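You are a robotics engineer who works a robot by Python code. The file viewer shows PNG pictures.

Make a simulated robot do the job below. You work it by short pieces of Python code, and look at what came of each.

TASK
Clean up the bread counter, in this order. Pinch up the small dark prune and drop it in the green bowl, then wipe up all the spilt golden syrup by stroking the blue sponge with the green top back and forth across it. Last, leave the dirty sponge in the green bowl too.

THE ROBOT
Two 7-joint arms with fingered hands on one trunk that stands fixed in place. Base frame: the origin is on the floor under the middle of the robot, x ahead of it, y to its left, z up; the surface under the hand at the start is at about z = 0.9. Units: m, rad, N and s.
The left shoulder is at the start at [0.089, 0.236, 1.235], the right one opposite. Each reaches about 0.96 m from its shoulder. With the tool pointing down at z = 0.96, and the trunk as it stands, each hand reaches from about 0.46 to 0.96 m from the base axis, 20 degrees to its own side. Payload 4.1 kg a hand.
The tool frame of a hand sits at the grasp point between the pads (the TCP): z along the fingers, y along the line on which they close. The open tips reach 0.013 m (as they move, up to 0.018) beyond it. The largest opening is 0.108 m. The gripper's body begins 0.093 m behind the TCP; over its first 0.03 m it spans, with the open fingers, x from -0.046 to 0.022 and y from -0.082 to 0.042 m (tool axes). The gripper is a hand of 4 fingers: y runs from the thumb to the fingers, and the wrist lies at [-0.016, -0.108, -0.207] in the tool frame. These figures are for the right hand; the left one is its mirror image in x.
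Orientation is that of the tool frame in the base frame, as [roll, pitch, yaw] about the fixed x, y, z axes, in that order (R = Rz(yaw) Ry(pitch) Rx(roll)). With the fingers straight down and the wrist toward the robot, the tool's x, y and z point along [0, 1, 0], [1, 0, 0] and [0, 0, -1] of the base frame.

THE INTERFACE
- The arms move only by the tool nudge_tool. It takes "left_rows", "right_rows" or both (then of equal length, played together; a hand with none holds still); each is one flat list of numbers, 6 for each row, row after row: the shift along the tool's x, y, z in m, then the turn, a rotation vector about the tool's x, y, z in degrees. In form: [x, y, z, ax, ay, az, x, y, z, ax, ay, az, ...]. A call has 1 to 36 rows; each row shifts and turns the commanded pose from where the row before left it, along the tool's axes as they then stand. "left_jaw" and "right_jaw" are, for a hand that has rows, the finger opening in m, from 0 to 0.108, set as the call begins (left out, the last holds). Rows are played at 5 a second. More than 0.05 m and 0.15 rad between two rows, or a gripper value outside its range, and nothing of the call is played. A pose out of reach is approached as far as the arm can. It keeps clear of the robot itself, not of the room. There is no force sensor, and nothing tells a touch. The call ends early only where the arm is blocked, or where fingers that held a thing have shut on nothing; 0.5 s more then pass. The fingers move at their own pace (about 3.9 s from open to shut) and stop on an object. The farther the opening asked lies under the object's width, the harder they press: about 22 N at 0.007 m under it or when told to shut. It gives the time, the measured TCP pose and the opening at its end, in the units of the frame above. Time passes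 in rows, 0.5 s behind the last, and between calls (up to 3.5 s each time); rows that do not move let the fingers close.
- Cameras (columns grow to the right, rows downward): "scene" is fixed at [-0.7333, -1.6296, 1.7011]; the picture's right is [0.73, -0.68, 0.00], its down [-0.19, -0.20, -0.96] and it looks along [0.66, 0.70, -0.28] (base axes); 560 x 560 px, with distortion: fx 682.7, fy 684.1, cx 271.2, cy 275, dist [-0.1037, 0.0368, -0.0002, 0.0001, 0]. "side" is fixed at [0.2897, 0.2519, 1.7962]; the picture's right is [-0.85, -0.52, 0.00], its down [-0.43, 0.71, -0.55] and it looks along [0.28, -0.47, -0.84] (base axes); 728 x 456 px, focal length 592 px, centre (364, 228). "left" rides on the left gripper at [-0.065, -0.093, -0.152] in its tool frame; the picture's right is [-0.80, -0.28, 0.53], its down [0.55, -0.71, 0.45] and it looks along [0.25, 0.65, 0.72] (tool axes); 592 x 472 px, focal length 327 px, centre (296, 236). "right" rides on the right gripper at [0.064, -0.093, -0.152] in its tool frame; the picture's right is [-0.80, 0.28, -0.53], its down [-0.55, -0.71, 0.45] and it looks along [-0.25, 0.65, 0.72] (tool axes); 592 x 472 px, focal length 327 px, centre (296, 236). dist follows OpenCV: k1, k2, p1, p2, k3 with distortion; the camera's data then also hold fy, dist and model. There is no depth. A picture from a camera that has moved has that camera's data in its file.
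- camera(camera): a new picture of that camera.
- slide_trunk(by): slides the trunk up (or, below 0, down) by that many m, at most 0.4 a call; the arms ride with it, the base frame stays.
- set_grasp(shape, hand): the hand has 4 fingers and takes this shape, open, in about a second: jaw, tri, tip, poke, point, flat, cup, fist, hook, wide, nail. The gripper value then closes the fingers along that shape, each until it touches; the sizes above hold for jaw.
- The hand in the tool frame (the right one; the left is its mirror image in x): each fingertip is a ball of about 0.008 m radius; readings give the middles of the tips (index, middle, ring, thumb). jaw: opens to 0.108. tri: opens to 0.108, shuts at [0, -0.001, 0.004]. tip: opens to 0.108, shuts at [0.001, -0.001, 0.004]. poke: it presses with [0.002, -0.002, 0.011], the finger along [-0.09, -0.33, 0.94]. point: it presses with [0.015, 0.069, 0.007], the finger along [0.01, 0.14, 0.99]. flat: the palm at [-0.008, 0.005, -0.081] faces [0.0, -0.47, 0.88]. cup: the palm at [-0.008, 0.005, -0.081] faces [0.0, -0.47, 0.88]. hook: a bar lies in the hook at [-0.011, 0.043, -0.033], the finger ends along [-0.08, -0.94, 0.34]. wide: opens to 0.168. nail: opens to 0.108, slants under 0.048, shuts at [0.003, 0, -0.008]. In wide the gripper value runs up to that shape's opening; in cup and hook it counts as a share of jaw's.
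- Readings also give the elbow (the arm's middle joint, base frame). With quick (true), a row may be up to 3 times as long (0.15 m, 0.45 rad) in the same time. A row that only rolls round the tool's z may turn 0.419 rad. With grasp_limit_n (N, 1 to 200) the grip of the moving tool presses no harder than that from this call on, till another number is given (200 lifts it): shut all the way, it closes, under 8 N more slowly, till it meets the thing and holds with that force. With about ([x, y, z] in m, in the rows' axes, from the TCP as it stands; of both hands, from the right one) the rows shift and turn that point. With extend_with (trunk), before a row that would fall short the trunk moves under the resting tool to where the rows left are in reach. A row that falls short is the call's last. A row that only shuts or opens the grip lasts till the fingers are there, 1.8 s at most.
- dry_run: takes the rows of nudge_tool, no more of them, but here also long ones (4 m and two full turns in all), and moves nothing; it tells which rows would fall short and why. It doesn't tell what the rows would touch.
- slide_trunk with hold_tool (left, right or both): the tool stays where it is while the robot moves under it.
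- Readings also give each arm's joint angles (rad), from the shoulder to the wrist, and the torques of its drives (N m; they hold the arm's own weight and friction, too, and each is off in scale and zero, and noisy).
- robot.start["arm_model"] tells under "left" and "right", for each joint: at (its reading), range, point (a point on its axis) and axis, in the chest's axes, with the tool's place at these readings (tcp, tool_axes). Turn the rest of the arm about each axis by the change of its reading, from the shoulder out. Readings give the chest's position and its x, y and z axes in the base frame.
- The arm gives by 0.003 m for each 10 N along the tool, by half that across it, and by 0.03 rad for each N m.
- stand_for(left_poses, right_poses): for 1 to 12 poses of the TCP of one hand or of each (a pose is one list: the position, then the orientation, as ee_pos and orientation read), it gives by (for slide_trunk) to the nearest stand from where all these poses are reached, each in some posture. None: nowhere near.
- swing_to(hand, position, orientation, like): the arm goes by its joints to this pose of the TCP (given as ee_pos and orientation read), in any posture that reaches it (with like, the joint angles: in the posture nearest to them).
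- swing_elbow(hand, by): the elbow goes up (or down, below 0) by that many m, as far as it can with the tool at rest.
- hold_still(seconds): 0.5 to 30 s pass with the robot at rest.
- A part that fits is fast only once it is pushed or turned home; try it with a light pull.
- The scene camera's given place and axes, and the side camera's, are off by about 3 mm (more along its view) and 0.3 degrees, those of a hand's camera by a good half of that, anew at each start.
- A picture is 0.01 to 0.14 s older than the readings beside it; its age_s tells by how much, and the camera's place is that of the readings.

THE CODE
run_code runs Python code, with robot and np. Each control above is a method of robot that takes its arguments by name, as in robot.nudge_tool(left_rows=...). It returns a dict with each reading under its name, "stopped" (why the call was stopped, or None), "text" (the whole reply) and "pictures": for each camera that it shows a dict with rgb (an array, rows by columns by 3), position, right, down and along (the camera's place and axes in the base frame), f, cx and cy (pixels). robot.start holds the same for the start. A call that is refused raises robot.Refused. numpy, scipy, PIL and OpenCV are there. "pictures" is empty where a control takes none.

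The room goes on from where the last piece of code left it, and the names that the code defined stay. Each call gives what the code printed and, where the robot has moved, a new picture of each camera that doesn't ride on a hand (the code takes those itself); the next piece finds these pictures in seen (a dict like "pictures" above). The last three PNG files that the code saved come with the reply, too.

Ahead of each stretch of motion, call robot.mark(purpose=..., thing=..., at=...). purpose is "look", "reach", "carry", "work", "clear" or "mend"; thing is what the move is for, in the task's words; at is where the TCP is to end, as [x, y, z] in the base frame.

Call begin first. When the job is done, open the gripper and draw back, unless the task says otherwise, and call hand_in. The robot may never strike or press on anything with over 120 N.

Request:
begin()

```text
The code runs in /workdir/runs/start0.
time: 0.0
left_ee_pos: [0.6454, 0.2394, 1.1796]
left_orientation: [-3.139, 0.0, 1.572]
left_width: 0.1075
left_shape: jaw
left_fingertips: [[-0.0086, 0.061, 0.0046], [0.0098, 0.0615, 0.0036], [0.0271, 0.0621, 0.0], [0.0069, -0.0604, 0.0015]]
left_joint angles: [1.1, 0.984, -0.539, 2.086, 1.051, -1.806, 1.038]
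left_joint torques: [16.93, 8.56, 10.95, 0.88, -1.04, 0.69, -0.14]
left_elbow: [0.3705, 0.4886, 1.1932]
right_ee_pos: [0.5303, -0.3385, 1.2499]
right_orientation: [-3.139, 0.001, 1.57]
right_width: 0.1078
right_shape: jaw
right_fingertips: [[0.0088, 0.0604, 0.0044], [-0.0102, 0.0626, 0.0037], [-0.0286, 0.0611, -0.0003], [-0.0065, -0.0613, 0.0019]]
right_joint angles: [1.112, 1.497, -0.396, 1.899, -1.656, 1.635, -2.477]
right_joint torques: [11.22, 11.3, 9.27, -3.91, 0.26, -0.78, 0.06]
right_elbow: [0.2381, -0.5823, 1.2988]
trunk travel left (down, up): [-0.73, 0.21]
chest position: [0.0043, -0.0013, 1.2229]
chest axes: [[1.0, 0.0002, -0.0038], [-0.0002, 1.0, 0.0006], [0.0038, -0.0006, 1.0]]
at 0 s; pictures: scene, side
```

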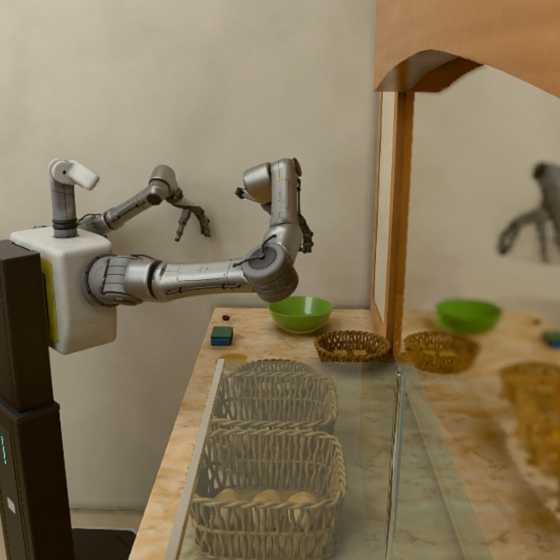

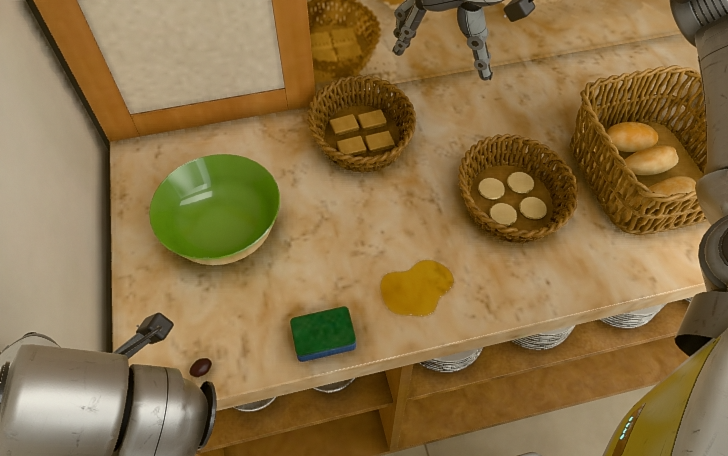

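```python
from PIL import Image
import cv2, json
print(robot.start.keys())
print(robot.start['arm_model'])
P={}
for c in ['scene','side','left','right']:
    r=robot.camera(camera=c)
    p=r['pictures'][c]; P[c]=p
    print(c,{k:v for k,v in p.items() if k!='rgb'})
    Image.fromarray(p['rgb']).save(f'{c}0.png')
Image.fromarray(P['side']['rgb']).resize((1456,912),Image.LANCZOS).save('side_big.png')
```

```text
dict_keys(['stopped', 'text', 'time', 'left_ee_pos', 'left_orientation', 'left_width', 'left_shape', 'left_fingertips', 'left_joint angles', 'left_joint torques', 'left_elbow', 'right_ee_pos', 'right_orientation', 'right_width', 'right_shape', 'right_fingertips', 'right_joint angles', 'right_joint torques', 'right_elbow', 'trunk travel left (down, up)', 'chest position', 'chest axes', 'pictures', 'arm_model'])
{'left': {'at': [1.09886, 0.98454, -0.53913, 2.08497, 1.04999, -1.80694, 1.03882], 'range': [[-1.15192, 2.96706], [-0.40143, 2.56563], [-2.56563, 2.56563], [0.03491, 2.51327], [-2.86234, 2.86234], [-2.00713, 2.00713], [-3.00197, 3.00197]], 'point': [[0.0653, 0.1663, 0.0005], [0.0846, 0.2364, 0.0118], [0.1639, 0.3178, -0.0051], [0.3704, 0.4898, -0.0296], [0.4263, 0.4121, 0.025], [0.5271, 0.2571, 0.1681], [0.5605, 0.2571, 0.1244]], 'axis': [[0.0011, -0.9555, -0.295], [0.4513, -0.2627, 0.8528], [-0.6906, -0.7081, 0.1474], [0.2532, -0.4276, -0.8678], [-0.2502, 0.8375, -0.4857], [-0.6846, -0.5078, -0.523], [-0.6071, 0.0002, 0.7946]], 'slides': [False, False, False, False, False, False, False], 'tcp': [0.6367, 0.2409, -0.0381], 'tool_axes': [[-0.0004, 1.0, -0.0006], [1.0, 0.0004, 0.0067], [0.0067, -0.0006, -1.0]]}, 'right': {'at': [1.1116, 1.49749, -0.39549, 1.89874, -1.65562, 1.6359, -2.47662], 'range': [[-1.15192, 2.96706], [-0.40143, 2.56563], [-2.56563, 2.56563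], [0.03491, 2.51327], [-2.86234, 2.86234], [-2.00713, 2.00713], [-3.00197, 3.00197]], 'point': [[0.0653, -0.165, 0.0006], [0.0847, -0.235, 0.0123], [0.1222, -0.3426, 0.0264], [0.2327, -0.5834, 0.0782], [0.3116, -0.5429, 0.1437], [0.4108, -0.3533, 0.2378], [0.4442, -0.3533, 0.1941]], 'axis': [[-0.0011, -0.9552, 0.2961], [-0.4399, -0.2654, -0.8579], [0.3264, -0.9372, 0.1225], [-0.6025, -0.1064, 0.791], [0.5844, 0.6162, 0.528], [-0.4907, 0.7866, -0.3749], [0.607, -0.0002, -0.7947]], 'slides': [False, False, False, False, False, False, False], 'tcp': [0.5203, -0.3371, 0.0315], 'tool_axes': [[-0.0004, 1.0, -0.0005], [1.0, 0.0004, 0.0065], [0.0065, -0.0005, -1.0]]}}
scene {'position': array([-0.7333, -1.6296,  1.7011]), 'right': array([ 0.7304, -0.683 ,  0.    ]), 'down': array([-0.1882, -0.2013, -0.9613]), 'along': array([ 0.6566,  0.7021, -0.2756]), 'f': 682.7, 'cx': 271.2, 'cy': 275.0, 'fy': 684.1, 'dist': array([-1.037e-01,  3.680e-02, -2.000e-04,  1.000e-04,  0.000e+00]), 'model': 'radial', 'age_s': 0.052}
side {'position': array([0.2897, 0.2519, 1.7962]), 'right': array([-0.8546, -0.5194,  0.    ]), 'down': array([-0.4344,  0.7148, -0.548 ]), 'along': array([ 0.2846, -0.4683, -0.8365]), 'f': 592.5, 'cx': 364.0, 'cy': 228.0, 'age_s': 0.048}
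left {'position': array([0.5541, 0.1755, 1.3311]), 'right': array([-0.2826, -0.7976, -0.5329]), 'down': array([-0.7067,  0.5487, -0.4465]), 'along': array([ 0.6486,  0.2505, -0.7188]), 'f': 327.3, 'cx': 296.0, 'cy': 236.0, 'age_s': 0.047}
right {'position': array([ 0.4375, -0.2762,  1.4018]), 'right': array([ 0.2847, -0.7981,  0.531 ]), 'down': array([-0.7063, -0.5492, -0.4467]), 'along': array([ 0.6481, -0.248 , -0.7201]), 'f': 327.3, 'cx': 296.0, 'cy': 236.0, 'age_s': 0.034}
at 0 s; pictures: left0.png, right0.png, side_big.png
```

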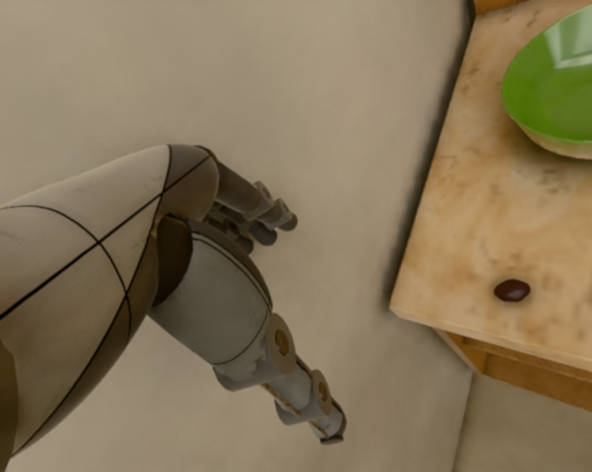

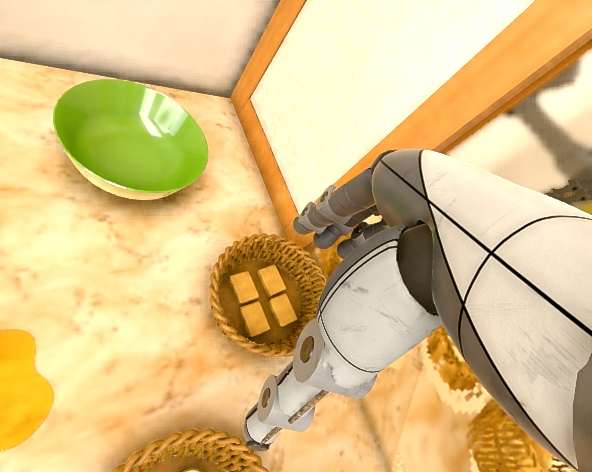

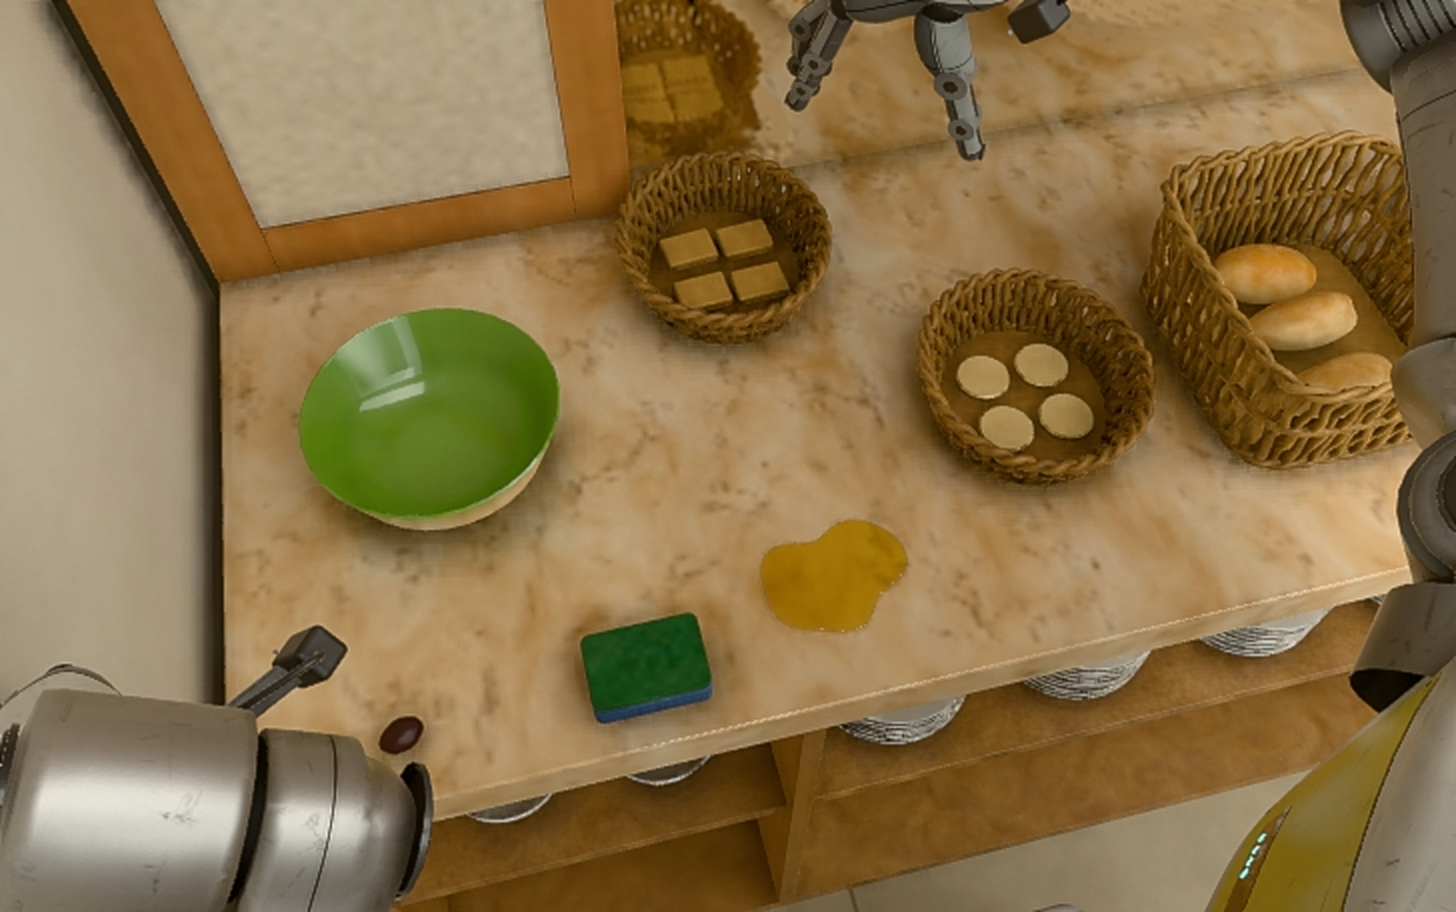

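```python
def ray(p,u,v):
    if 'dist' in p:
        K=np.array([[p['f'],0,p['cx']],[0,p['fy'],p['cy']],[0,0,1]])
        x,y=cv2.undistortPoints(np.array([[[u,v]]],float),K,np.array(p['dist']))[0,0]
    else:
        x,y=(u-p['cx'])/p['f'],(v-p['cy'])/p['f']
    d=p['along']+x*p['right']+y*p['down']
    return np.array(p['position']),d/np.linalg.norm(d)
def onz(p,u,v,z):
    o,d=ray(p,u,v); return o+d*(z-o[2])/d[2]
def proj(p,X):
    q=np.array(X,float)-p['position']
    x,y=q@p['right']/(q@p['along']),q@p['down']/(q@p['along'])
    if 'dist' in p:
        k1,k2,p1,p2,k3=p['dist']; r2=x*x+y*y; s=1+k1*r2+k2*r2*r2
        x,y=x*s+2*p1*x*y+p2*(r2+2*x*x),y*s+p1*(r2+2*y*y)+2*p2*x*y
        return np.array([p['cx']+p['f']*x,p['cy']+p['fy']*y]).T
    return np.array([p['cx']+p['f']*x,p['cy']+p['f']*y]).T
def tri(obs):
    A=np.zeros((3,3));b=np.zeros(3)
    for p,u,v in obs:
        o,d=ray(p,u,v);M=np.eye(3)-np.outer(d,d);A+=M;b+=M@o
    X=np.linalg.solve(A,b)
    return X,[np.round(proj(p,X)-[u,v],1) for p,u,v in obs]
def crop(p,box,s,name):
    im=Image.fromarray(p['rgb']).crop(box); im=im.resize((im.width*s,im.height*s),Image.BICUBIC); im.save(name)
np.set_printoptions(precision=4,suppress=True)
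print('prune',tri([(P['side'],200.5,367),(P['left'],512,290.5),(P['scene'],226,317.5)]))
crop(P['scene'],(190,280,350,380),7,'a.png')
crop(P['side'],(170,240,470,400),4,'b.png')
crop(P['left'],(472,255,552,325),10,'c.png')
```

```text
prune (array([0.6779, 0.1075, 0.908 ]), [array([-1.7, -0.8]), array([2. , 2.6]), array([0.3, 0. ])])
at 0 s; pictures: a.png, b.png, c.png
```

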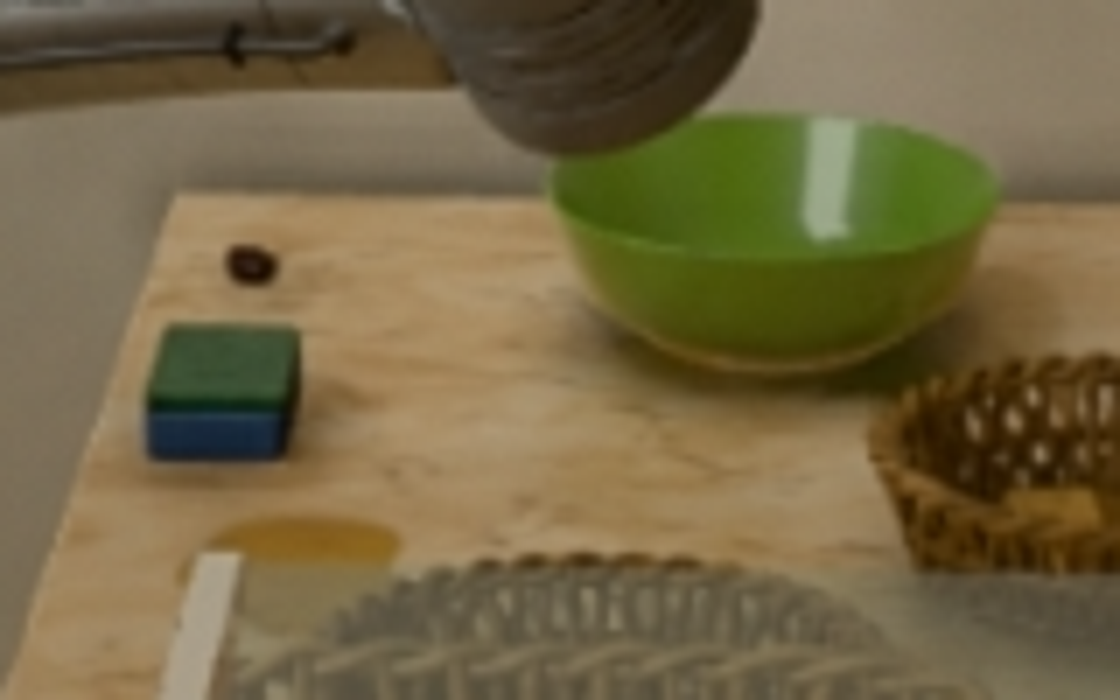

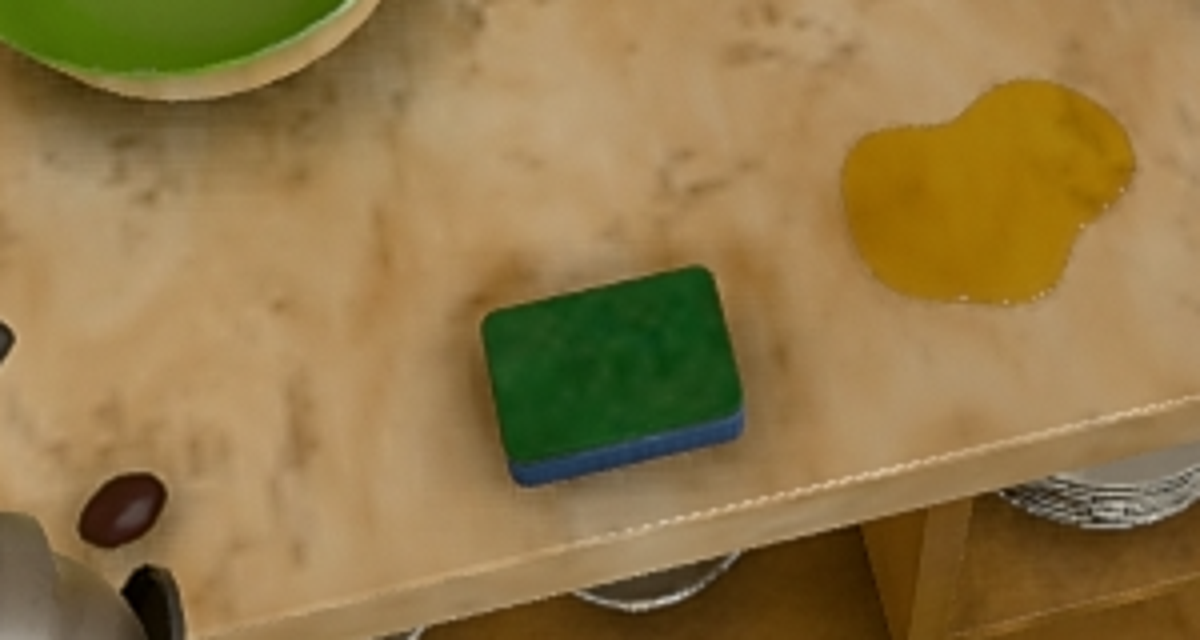

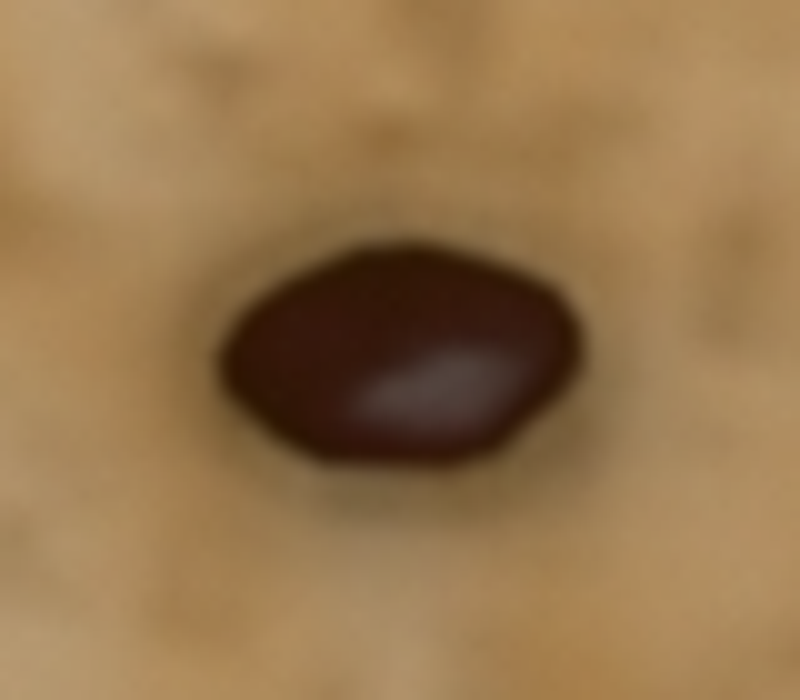

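```python
def ortho(p,z,x0=0.1,x1=1.1,y0=-0.8,y1=0.4,res=0.001):
    xs=np.arange(x1,x0,-res);ys=np.arange(y1,y0,-res)
    X,Y=np.meshgrid(xs,ys,indexing='ij')
    uv=proj(p,np.stack([X.ravel(),Y.ravel(),np.full(X.size,z)],1)).reshape(X.shape+(2,)).astype(np.float32)
    im=cv2.remap(p['rgb'],uv[...,0],uv[...,1],cv2.INTER_CUBIC)
    return im
def grid(im,x0,x1,y0,y1,res,step=0.1):
    im=im.copy()
    for x in np.arange(np.ceil(x0/step)*step,x1,step):
        r=int(round((x1-x)/res));cv2.line(im,(0,r),(im.shape[1],r),(0,255,255),1);cv2.putText(im,f'x{x:.2f}',(2,r-2),0,0.45,(255,255,255),1)
    for y in np.arange(np.ceil(y0/step)*step,y1,step):
        c=int(round((y1-y)/res));cv2.line(im,(c,0),(c,im.shape[0]),(0,255,255),1);cv2.putText(im,f'y{y:.2f}',(c+2,12),0,0.45,(255,255,255),1)
    return im
Image.fromarray(grid(ortho(P['side'],0.9),0.1,1.1,-0.8,0.4,0.001)).save('a.png')
S=P['side'];C=P['scene']
sb=lambda u,v:(S,170+u/4-0.5,240+v/4-0.5)
cb=lambda u,v:(C,190+u/7-0.5,280+v/7-0.5)
for n,a,b in [('nearleft',(508,466),(165,323)),('farleft',(478,315),(302,325)),('farright',(708,261),(290,402)),('nearright',(745,405),(143,400))]:
    print(n,tri([sb(*a),cb(*b)]))
print('bottom nearright',tri([sb(745,435),cb(146,461)]))
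print('counter corner', tri([(P['left'],390,306),cb(177,192)]))
print('counter back corner', tri([(S,110,141.5),(P['right'],231,97)]))
```

```text
nearleft (array([0.551 , 0.0211, 0.9328]), [array([-0.2, -0.5]), array([-0.2,  0.1])])
farleft (array([ 0.5966, -0.024 ,  0.9328]), [array([-0.1, -0.2]), array([-0.1,  0.1])])
farright (array([ 0.5321, -0.0921,  0.9309]), [array([-0.2, -0.4]), array([-0.2,  0.1])])
nearright (array([ 0.486 , -0.0467,  0.9315]), [array([0.1, 0.2]), array([ 0.1, -0. ])])
bottom nearright (array([ 0.4864, -0.0463,  0.902 ]), [array([-0. , -0.1]), array([-0.,  0.])])
counter corner (array([0.7356, 0.2387, 0.902 ]), [array([0. , 2.6]), array([ 0.9, -0.3])])
counter back corner (array([ 1.136 , -0.1629,  0.9019]), [array([-0.3, -0.7]), array([-0.5,  0.4])])
at 0 s; pictures: a.png
```

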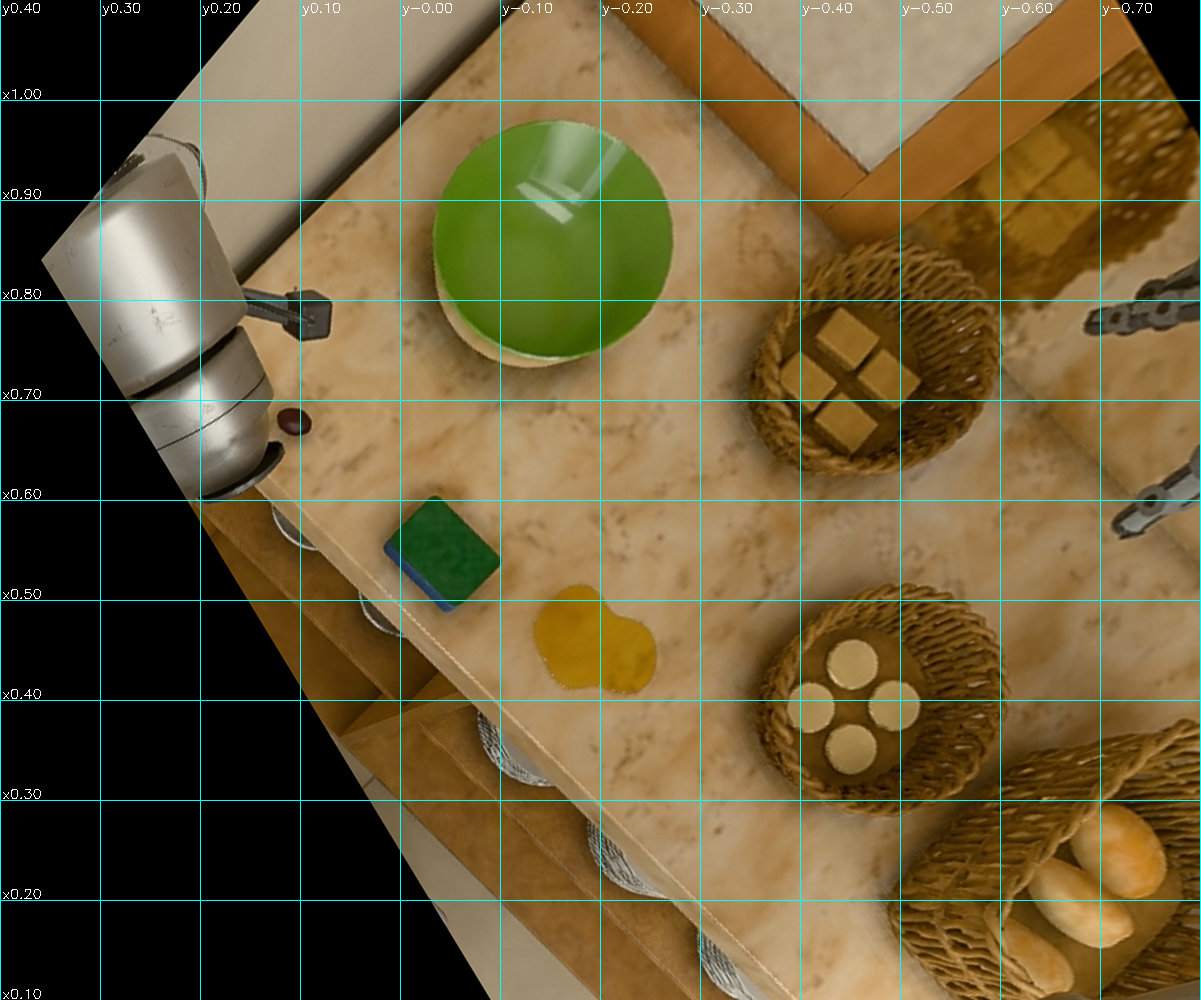

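```python
from scipy.optimize import least_squares
from scipy import ndimage as ndi
def mask_green(p):
    a=p['rgb'].astype(int); m=(a[...,1]>a[...,0]+8)&(a[...,1]>a[...,2]+25)
    l,n=ndi.label(m); k=np.argmax(np.bincount(l.ravel())[1:])+1
    m=ndi.binary_fill_holes(l==k)
    c=max(cv2.findContours(m.astype(np.uint8),cv2.RETR_EXTERNAL,cv2.CHAIN_APPROX_NONE)[0],key=len)
    return cv2.convexHull(c)[:,0,:].astype(float)
cs={n:mask_green(P[n]) for n in ['side','right']}
def res(q):
    out=[]
    for n,c in cs.items():
        for u,v in c:
            X=onz(P[n],u,v,q[2]); out.append(np.hypot(X[0]-q[0],X[1]-q[1])-q[3])
    return out
f=least_squares(res,[0.82,-0.12,0.97,0.11],loss='soft_l1',f_scale=0.002);print('bowl',f.x,np.std(f.fun))
# glass case
for z in [1.1,1.15,1.2,1.25,1.3]:
    print(z,onz(C,221,359,z),onz(C,402,366,z))
for u,v in [(375,90),(395,357),(373,320),(395,92),(440,92)]:
    o,d=ray(C,u,v); print(u,v,[np.round(o+d*t,2) for t in (1.6,1.8,2.0,2.2)])
Image.fromarray(C['rgb']).resize((1120,1120),Image.LANCZOS).save('a.png')
ims=[grid(ortho(P[n],0.909,0.64,0.72,0.07,0.15,0.0002),0.64,0.72,0.07,0.15,0.0002,0.02) for n in ['side','left','scene']]
Image.fromarray(np.hstack(ims)).save('b.png')
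```

```text
bowl [ 0.8128 -0.1187  0.9746  0.1087] 0.0005951840735712842
1.1 [ 0.1512 -0.5192  1.1   ] [ 0.415  -0.8212  1.1   ]
1.15 [ 0.0776 -0.6115  1.15  ] [ 0.3195 -0.8885  1.15  ]
1.2 [ 0.0041 -0.7039  1.2   ] [ 0.2239 -0.9557  1.2   ]
1.25 [-0.0695 -0.7963  1.25  ] [ 0.1284 -1.023   1.25  ]
1.3 [-0.1431 -0.8886  1.3   ] [ 0.0329 -1.0902  1.3   ]
375 90 [array([ 0.52, -0.63,  1.68]), array([ 0.68, -0.51,  1.68]), array([ 0.83, -0.38,  1.68]), array([ 0.99, -0.26,  1.67])]
395 357 [array([ 0.47, -0.76,  1.09]), array([ 0.62, -0.66,  1.01]), array([ 0.77, -0.55,  0.94]), array([ 0.92, -0.44,  0.86])]
373 320 [array([ 0.46, -0.7 ,  1.17]), array([ 0.61, -0.59,  1.1 ]), array([ 0.75, -0.47,  1.03]), array([ 0.9 , -0.36,  0.97])]
395 92 [array([ 0.55, -0.67,  1.68]), array([ 0.71, -0.55,  1.67]), array([ 0.87, -0.43,  1.67]), array([ 1.03, -0.31,  1.67])]
440 92 [array([ 0.6 , -0.75,  1.68]), array([ 0.77, -0.64,  1.68]), array([ 0.94, -0.53,  1.67]), array([ 1.1 , -0.42,  1.67])]
at 0 s; pictures: a.png, b.png
```

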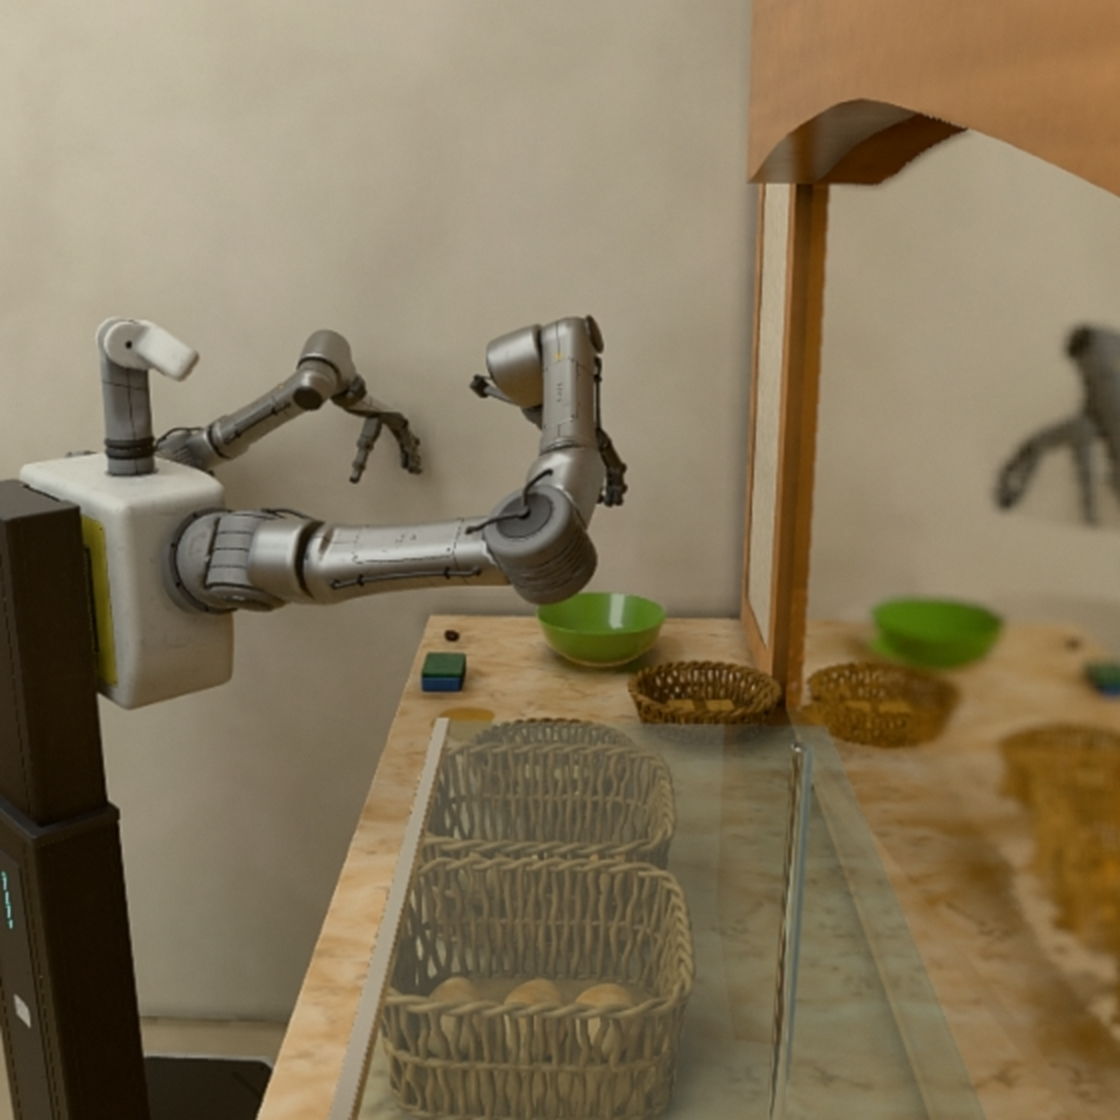

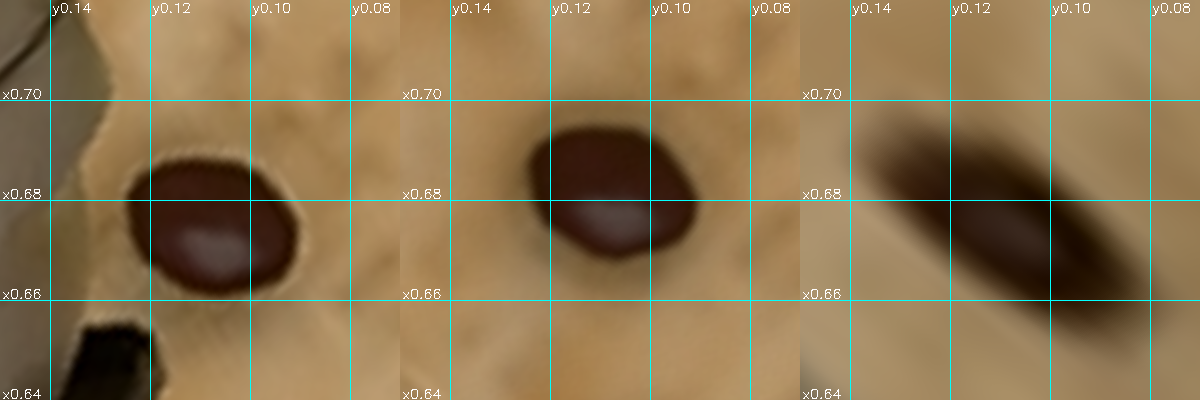

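```python
from scipy.spatial.transform import Rotation as Rot, Slerp
def prune_contour(p,uv,r=30,s=4):
    u0,v0=int(uv[0]-r),int(uv[1]-r)
    a=p['rgb'][v0:v0+2*r,u0:u0+2*r].astype(np.float32)
    a=cv2.resize(a,None,fx=s,fy=s,interpolation=cv2.INTER_CUBIC)
    g=a[...,1]; m=g<68
    m=ndi.binary_fill_holes(m)
    l,n=ndi.label(m); m=l==l[r*s,r*s]
    c=max(cv2.findContours(m.astype(np.uint8),cv2.RETR_EXTERNAL,cv2.CHAIN_APPROX_NONE)[0],key=len)[:,0,:].astype(float)
    return (c[::4]+0.5)/s-0.5+[u0,v0]
def ell_res(p,c,cen,ax,th):
    R=Rot.from_euler('z',th).as_matrix(); out=[]
    for u,v in c:
        o,d=ray(p,u,v); o=(R.T@(o-cen))/ax; d=(R.T@d)/ax; d/=np.linalg.norm(d)
        out.append((np.linalg.norm(o-(o@d)*d)-1)*0.012)
    return out
pc={'side':prune_contour(S,(200,367),16),'left':prune_contour(P['left'],(512,288)),'scene':prune_contour(C,(226,317),8)}
def rs(q):
    out=[]
    for i,(n,c) in enumerate(pc.items()):
        out+=ell_res(P[n],c,np.array([q[4+2*i],q[5+2*i],0.9+q[2]]),q[:3],q[3])
    return out
f=least_squares(rs,[0.017,0.012,0.009,1.3]+[0.678,0.1075]*3);print(f.x,np.degrees(f.x[3]),np.std(f.fun))

def Rdown(head):  # head: heading of tool y in degrees
    return Rot.from_euler('xyz',[np.pi,0,np.radians(90+head)])
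cmd={h:(np.array(robot.start[h+'_ee_pos']),Rot.from_euler('xyz',robot.start[h+'_orientation'])) for h in ['left','right']}
def rows_from(p0,R0,poses):
    rows=[]
    for p,R in poses:
        rows+=list(R0.inv().apply(np.array(p)-p0))+list(np.degrees((R0.inv()*R).as_rotvec()))
        p0,R0=np.array(p),R
    return [float(x) for x in rows]
wp=[([0.679,0.1075,0.97],Rdown(-15)),([0.679,0.1075,0.917],Rdown(-15)),([0.69,0.09,1.03],Rdown(-15)),([0.80,-0.10,1.03],Rdown(-35)),([0.805,-0.11,0.96],Rdown(-35)),([0.80,-0.10,1.03],Rdown(-35)),
([0.541,-0.035,1.0],Rdown(-44)),([0.541,-0.035,0.92],Rdown(-44)),([0.39,-0.30,0.92],Rdown(-44)),([0.36,-0.24,0.92],Rdown(-44)),([0.55,-0.15,0.92],Rdown(-44)),([0.81,-0.12,1.03],Rdown(-44))]
print(robot.dry_run(left_rows=rows_from(*cmd['left'],wp))['text'])
print(robot.dry_run(right_rows=rows_from(*cmd['right'],wp[6:]))['text'])
```

```text
[0.0175 0.0128 0.0075 1.213  0.6752 0.1076 0.6821 0.1077 0.6763 0.1101] 69.49766273586671 0.0004015862619166131
every row is in reach
left fingertips at the last pose, as now bent (base frame): [[0.847, -0.168, 1.028], [0.861, -0.155, 1.028], [0.873, -0.142, 1.032], [0.77, -0.072, 1.029]]
right hand would fall short: row 4 (row 4: joint 3, 4 at its end (1 is at the shoulder); short by 0.057 m and 0.0 rad; another posture of the arm reaches the last pose; with extend_with the robot looks for a place from which the rows are in reach)
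right fingertips at the last pose, as now bent (base frame): [[0.859, -0.155, 1.028], [0.846, -0.169, 1.028], [0.834, -0.182, 1.032], [0.76, -0.082, 1.03]]
at 0 s; pictures: scene, side
```

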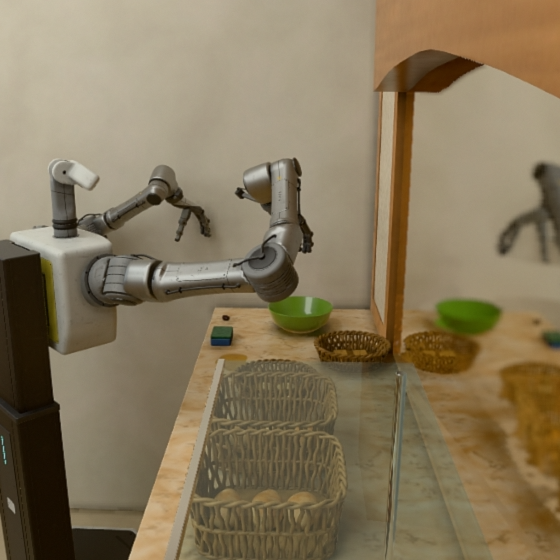

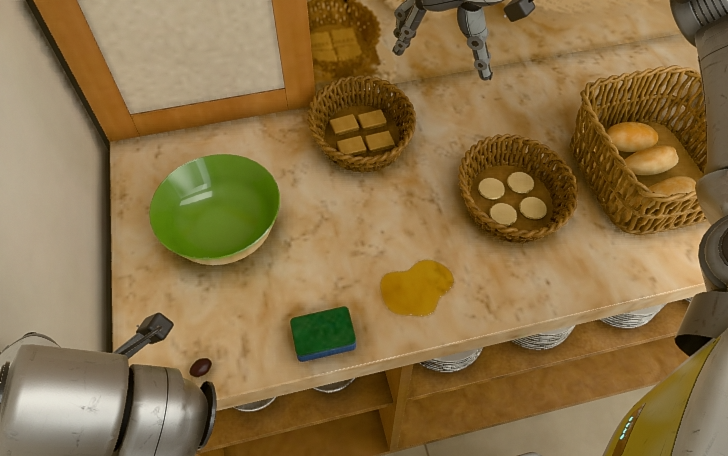

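```python
from scipy.interpolate import CubicSpline, PchipInterpolator
def path(p0,R0,pts,R1=None,vmax=0.04,nmin=2):
    pts=np.array([p0]+[np.array(p,float) for p in pts]); R1=R0 if R1 is None else R1
    s=np.r_[0,np.cumsum(np.linalg.norm(np.diff(pts,axis=0),axis=1)+1e-9)]
    sp=PchipInterpolator(s,pts); ss=np.linspace(0,s[-1],400); Q=sp(ss)
    L=np.r_[0,np.cumsum(np.linalg.norm(np.diff(Q,axis=0),axis=1))]
    ang=(R0.inv()*R1).magnitude()
    n=max(nmin,int(np.ceil(1.5*L[-1]/vmax)),int(np.ceil(1.5*ang/0.12)))
    t=np.arange(1,n+1)/n; e=3*t**2-2*t**3
    sl=Slerp([0,1],Rot.concatenate([R0,R1]))
    return [(sp(np.interp(x*L[-1],L,ss)),sl(min(x,1))) for x in e]
last=None
def play(poses,h='left',jaw=None,**kw):
    global last
    a={h+'_rows':rows_from(*cmd[h],poses)}
    if jaw is not None:a[h+'_jaw']=jaw
    r=robot.nudge_tool(**a,**kw); last=r
    cmd[h]=(np.array(poses[-1][0],float),poses[-1][1])
    print('stopped',r['stopped'],'t',r['time'],'cmd',cmd[h][0],'pos',r[h+'_ee_pos'],r[h+'_orientation'],'w',r[h+'_width'])
    print('  tips',r[h+'_fingertips'],'\n  q',r[h+'_joint angles'],'tau',r[h+'_joint torques'],'elbow',r[h+'_elbow'],'chest',r['chest position'])
    return r
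def go(pts,R=None,h='left',jaw=None,vmax=0.04,**kw):
    return play(path(*cmd[h],pts,R,vmax),h,jaw,**kw)
def pic(c,name=None,s=2):
    p=robot.camera(camera=c)['pictures'][c]
    if name: im=Image.fromarray(p['rgb']); im.resize((im.width*s,im.height*s),Image.LANCZOS).save(name)
    return p
def tips_base(r,h='left'):
    return np.array(r[h+'_ee_pos'])+Rot.from_euler('xyz',r[h+'_orientation']).apply(r[h+'_fingertips'])
robot.mark(purpose='reach',thing='small dark prune',at=[0.679,0.1077,0.917])
r=robot.set_grasp(shape='tip',hand='left');print(r['left_fingertips'])
r=go([[0.676,0.122,1.03],[0.679,0.1077,0.96]],Rdown(-20),jaw=0.045)
print(tips_base(r))
L1=pic('left','a.png')
```

```text
[[-0.0009, 0.0608, 0.0028], [0.0101, -0.0042, -0.0443], [0.0268, -0.0073, -0.0573], [0.0069, -0.0604, 0.0015]]
stopped None t 4.2 cmd [0.679  0.1077 0.96  ] pos [0.6772, 0.1095, 0.9625] [-3.14, -0.001, 1.222] w 0.0433
  tips [[-0.0003, 0.0297, 0.0036], [0.0098, -0.0041, -0.0515], [0.0267, -0.0081, -0.0595], [0.0026, -0.0317, 0.0037]] 
  q [0.908, 0.721, -0.869, 1.932, 0.712, -1.374, 0.846] tau [17.56, 6.94, 11.67, 4.78, -0.94, 0.7, -0.16] elbow [0.3847, 0.4245, 1.0779] chest [0.0043, -0.0016, 1.2231]
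[[0.705  0.0991 0.9589]
 [0.6768 0.12   1.014 ]
 [0.6788 0.1373 1.022 ]
 [0.6483 0.1228 0.9589]]
at 4 s; pictures: scene, side, a.png
```

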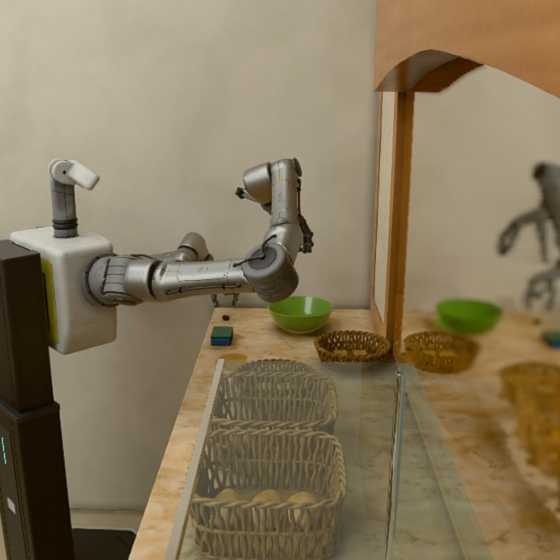

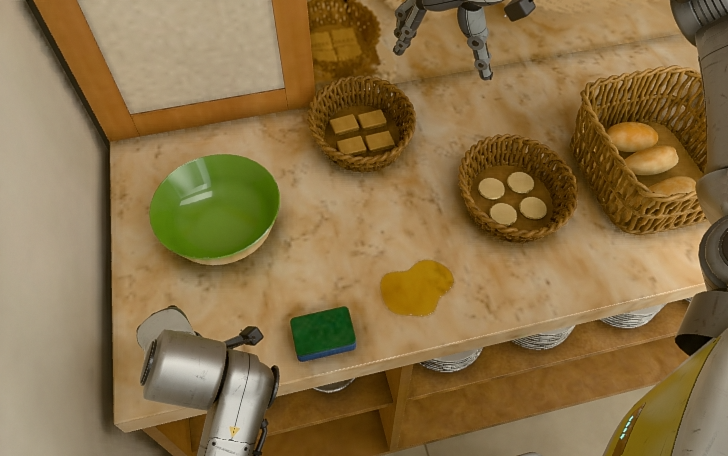

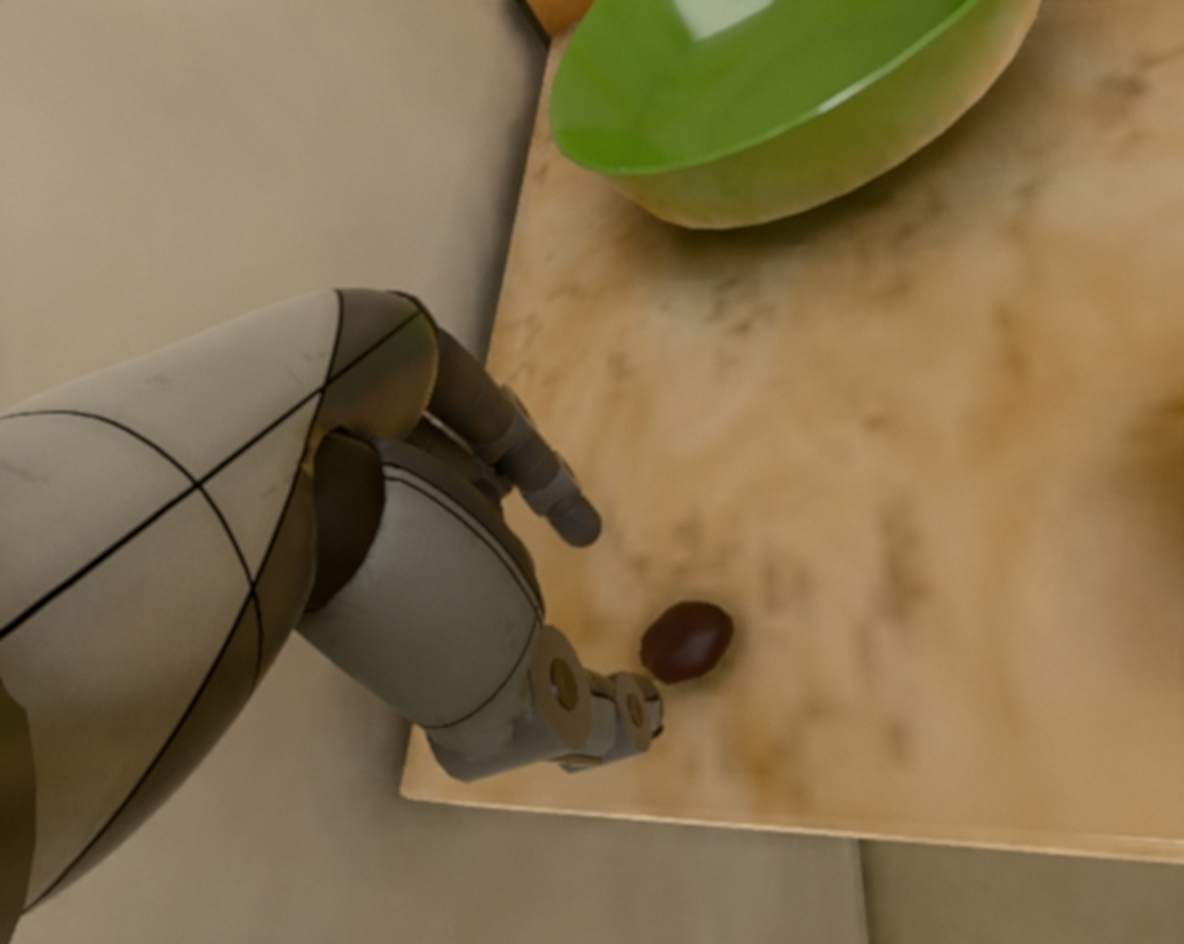

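```python
r=robot.camera(camera='left');print(r['text']);L1=r['pictures']['left']
print({k:v for k,v in L1.items() if k!='rgb'})
crop(L1,(250,220,390,380),7,'a.png')
print(onz(L1,343.3,320.7,0.909), tri([(L1,343.3,320.7),(P['left'],511.7,290.2)]),tri([(L1,343.3,320.7),(C,225.5,317.3)]),tri([(L1,343.3,320.7),(S,200.2,367.2)]))
print('tips proj',proj(L1,tips_base(last)))
print('corner',tri([(L1,200,396),(P['left'],390,306)]),tri([(L1,200,396),cb(177,192)]),tri([(L1,200,396),(seen['side'],113.5,423)]))
A=ortho(L1,0.9,0.55,0.85,-0.05,0.25,0.0005);B=ortho(P['left'],0.9,0.55,0.85,-0.05,0.25,0.0005);D=ortho(S,0.9,0.55,0.85,-0.05,0.25,0.0005)
Image.fromarray(np.hstack([grid(i,0.55,0.85,-0.05,0.25,0.0005,0.05) for i in (A,B,D)])).save('b.png')
crop(seen['scene'],(195,280,265,330),14,'c.png');print(proj(C,tips_base(last)))
```

```text
taken
{'position': array([0.57  , 0.0811, 1.1142]), 'right': array([-0.5385, -0.6533, -0.5322]), 'down': array([-0.4774,  0.757 , -0.446 ]), 'along': array([ 0.6943,  0.0139, -0.7195]), 'f': 327.3, 'cx': 296.0, 'cy': 236.0, 'age_s': 0.019}
[0.6809 0.1071 0.909 ] (array([0.682 , 0.1073, 0.9071]), [array([-0. , -0.1]), array([-0. ,  0.1])]) (array([0.678 , 0.1081, 0.9097]), [array([1.3, 3.6]), array([ 0.7, -0.3])]) (array([0.6759, 0.1073, 0.9127]), [array([2.1, 3.8]), array([-1. , -1.5])])
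tips proj [[293.1909 265.3316]
 [229.9659 287.7242]
 [189.908  308.7353]
 [322.079  360.593 ]]
corner (array([0.7384, 0.2372, 0.9021]), [array([-0.1, -0.5]), array([-0. ,  0.3])]) (array([0.735 , 0.2384, 0.902 ]), [array([0.4, 4. ]), array([ 0.8, -0.2])]) (array([0.7362, 0.239 , 0.8999]), [array([1.3, 3.5]), array([-1.1, -1.7])])
[[233.6132 302.4495]
 [223.1351 287.5203]
 [220.3839 284.1027]
 [216.5176 304.4015]]
at 4 s; pictures: a.png, b.png, c.png
```

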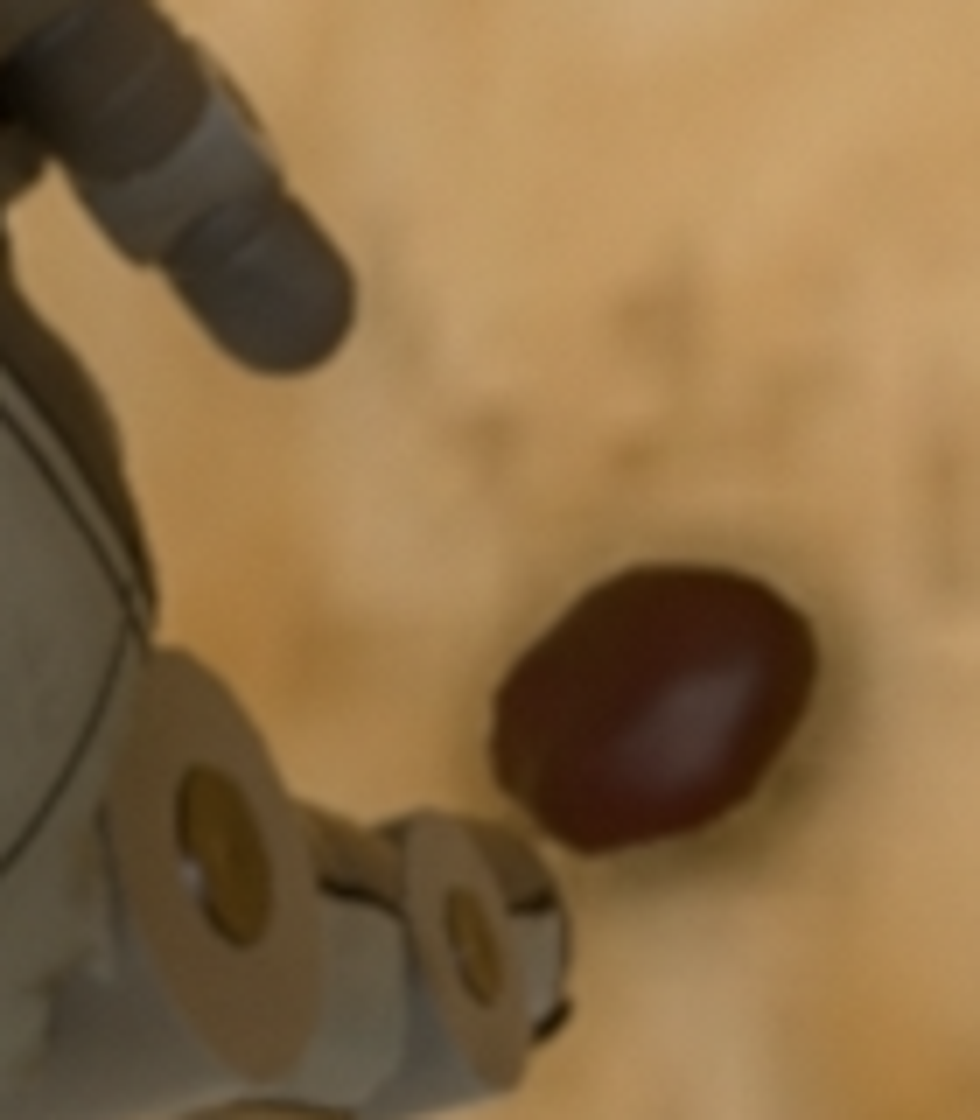

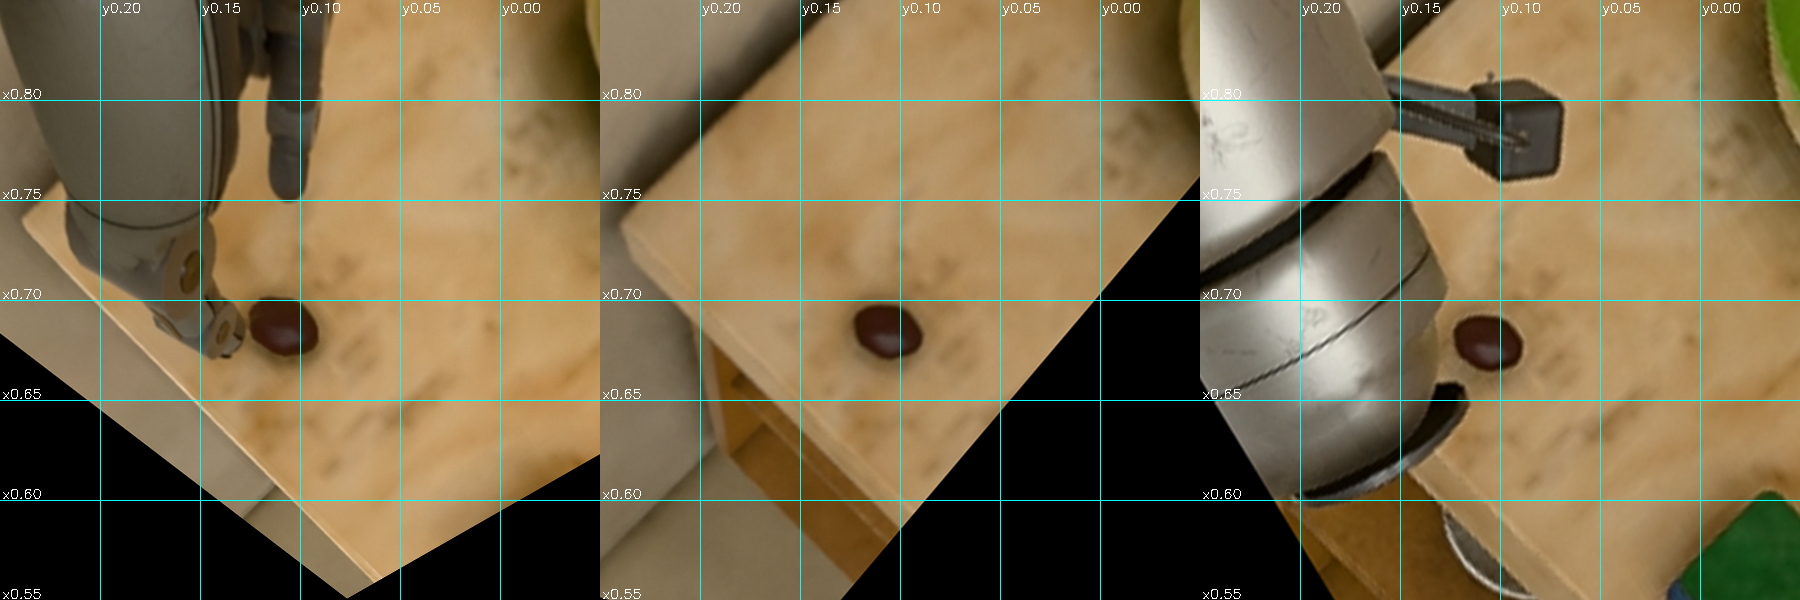

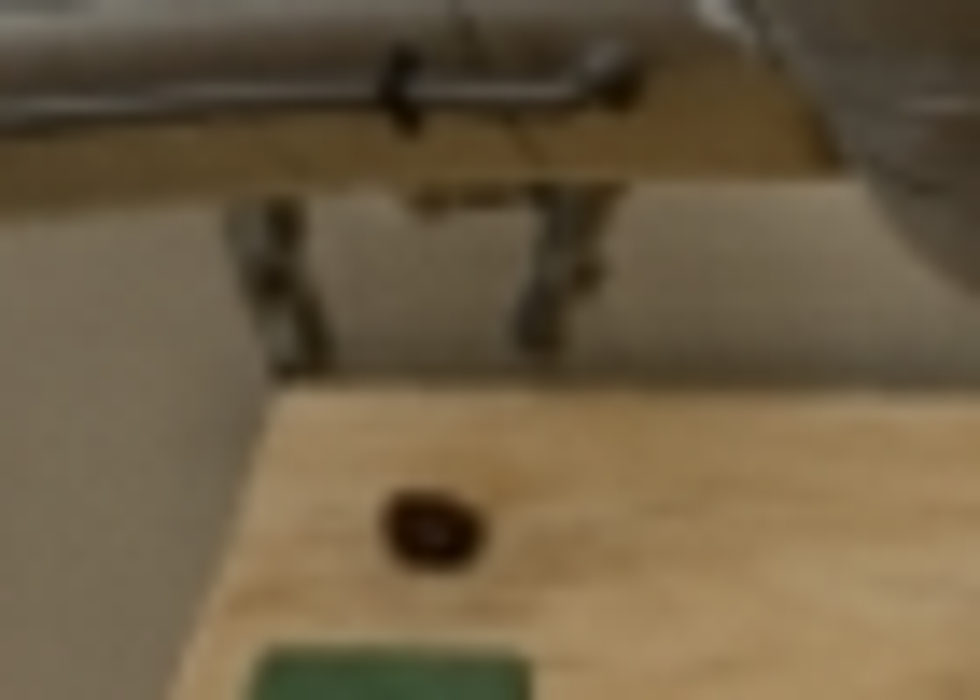

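```python
def off(h='left'): return cmd[h][0]-np.array(last[h+'_ee_pos'])
robot.mark(purpose='reach',thing='small dark prune',at=[0.6786,0.106,0.9135])
r=go([np.array([0.6786,0.1062,0.9138])+off()],vmax=0.02)
print(tips_base(r))
L2=pic('left');crop(L2,(230,220,390,380),6,'a.png');print(proj(L2,tips_base(r)))
crop(pic('scene'),(195,280,265,330),14,'c.png')
```

```text
stopped None t 5.4 cmd [0.6804 0.1044 0.9113] pos [0.6787, 0.1062, 0.9139] [-3.14, -0.001, 1.222] w 0.0433
  tips [[-0.0003, 0.0297, 0.0036], [0.0098, -0.0041, -0.0515], [0.0267, -0.0081, -0.0595], [0.0026, -0.0317, 0.0037]] 
  q [0.845, 0.686, -0.908, 1.878, 0.632, -1.3, 0.836] tau [16.45, 6.21, 11.04, 5.96, -1.06, 0.82, -0.1] elbow [0.373, 0.42, 1.0503] chest [0.0046, -0.0019, 1.2242]
[[0.7065 0.0958 0.9103]
 [0.6783 0.1167 0.9654]
 [0.6803 0.134  0.9734]
 [0.6498 0.1195 0.9103]]
[[292.0311 265.8726]
 [228.5064 288.2558]
 [188.577  309.1519]
 [320.4358 360.8929]]
at 5 s; pictures: scene, side, a.png, c.png
```

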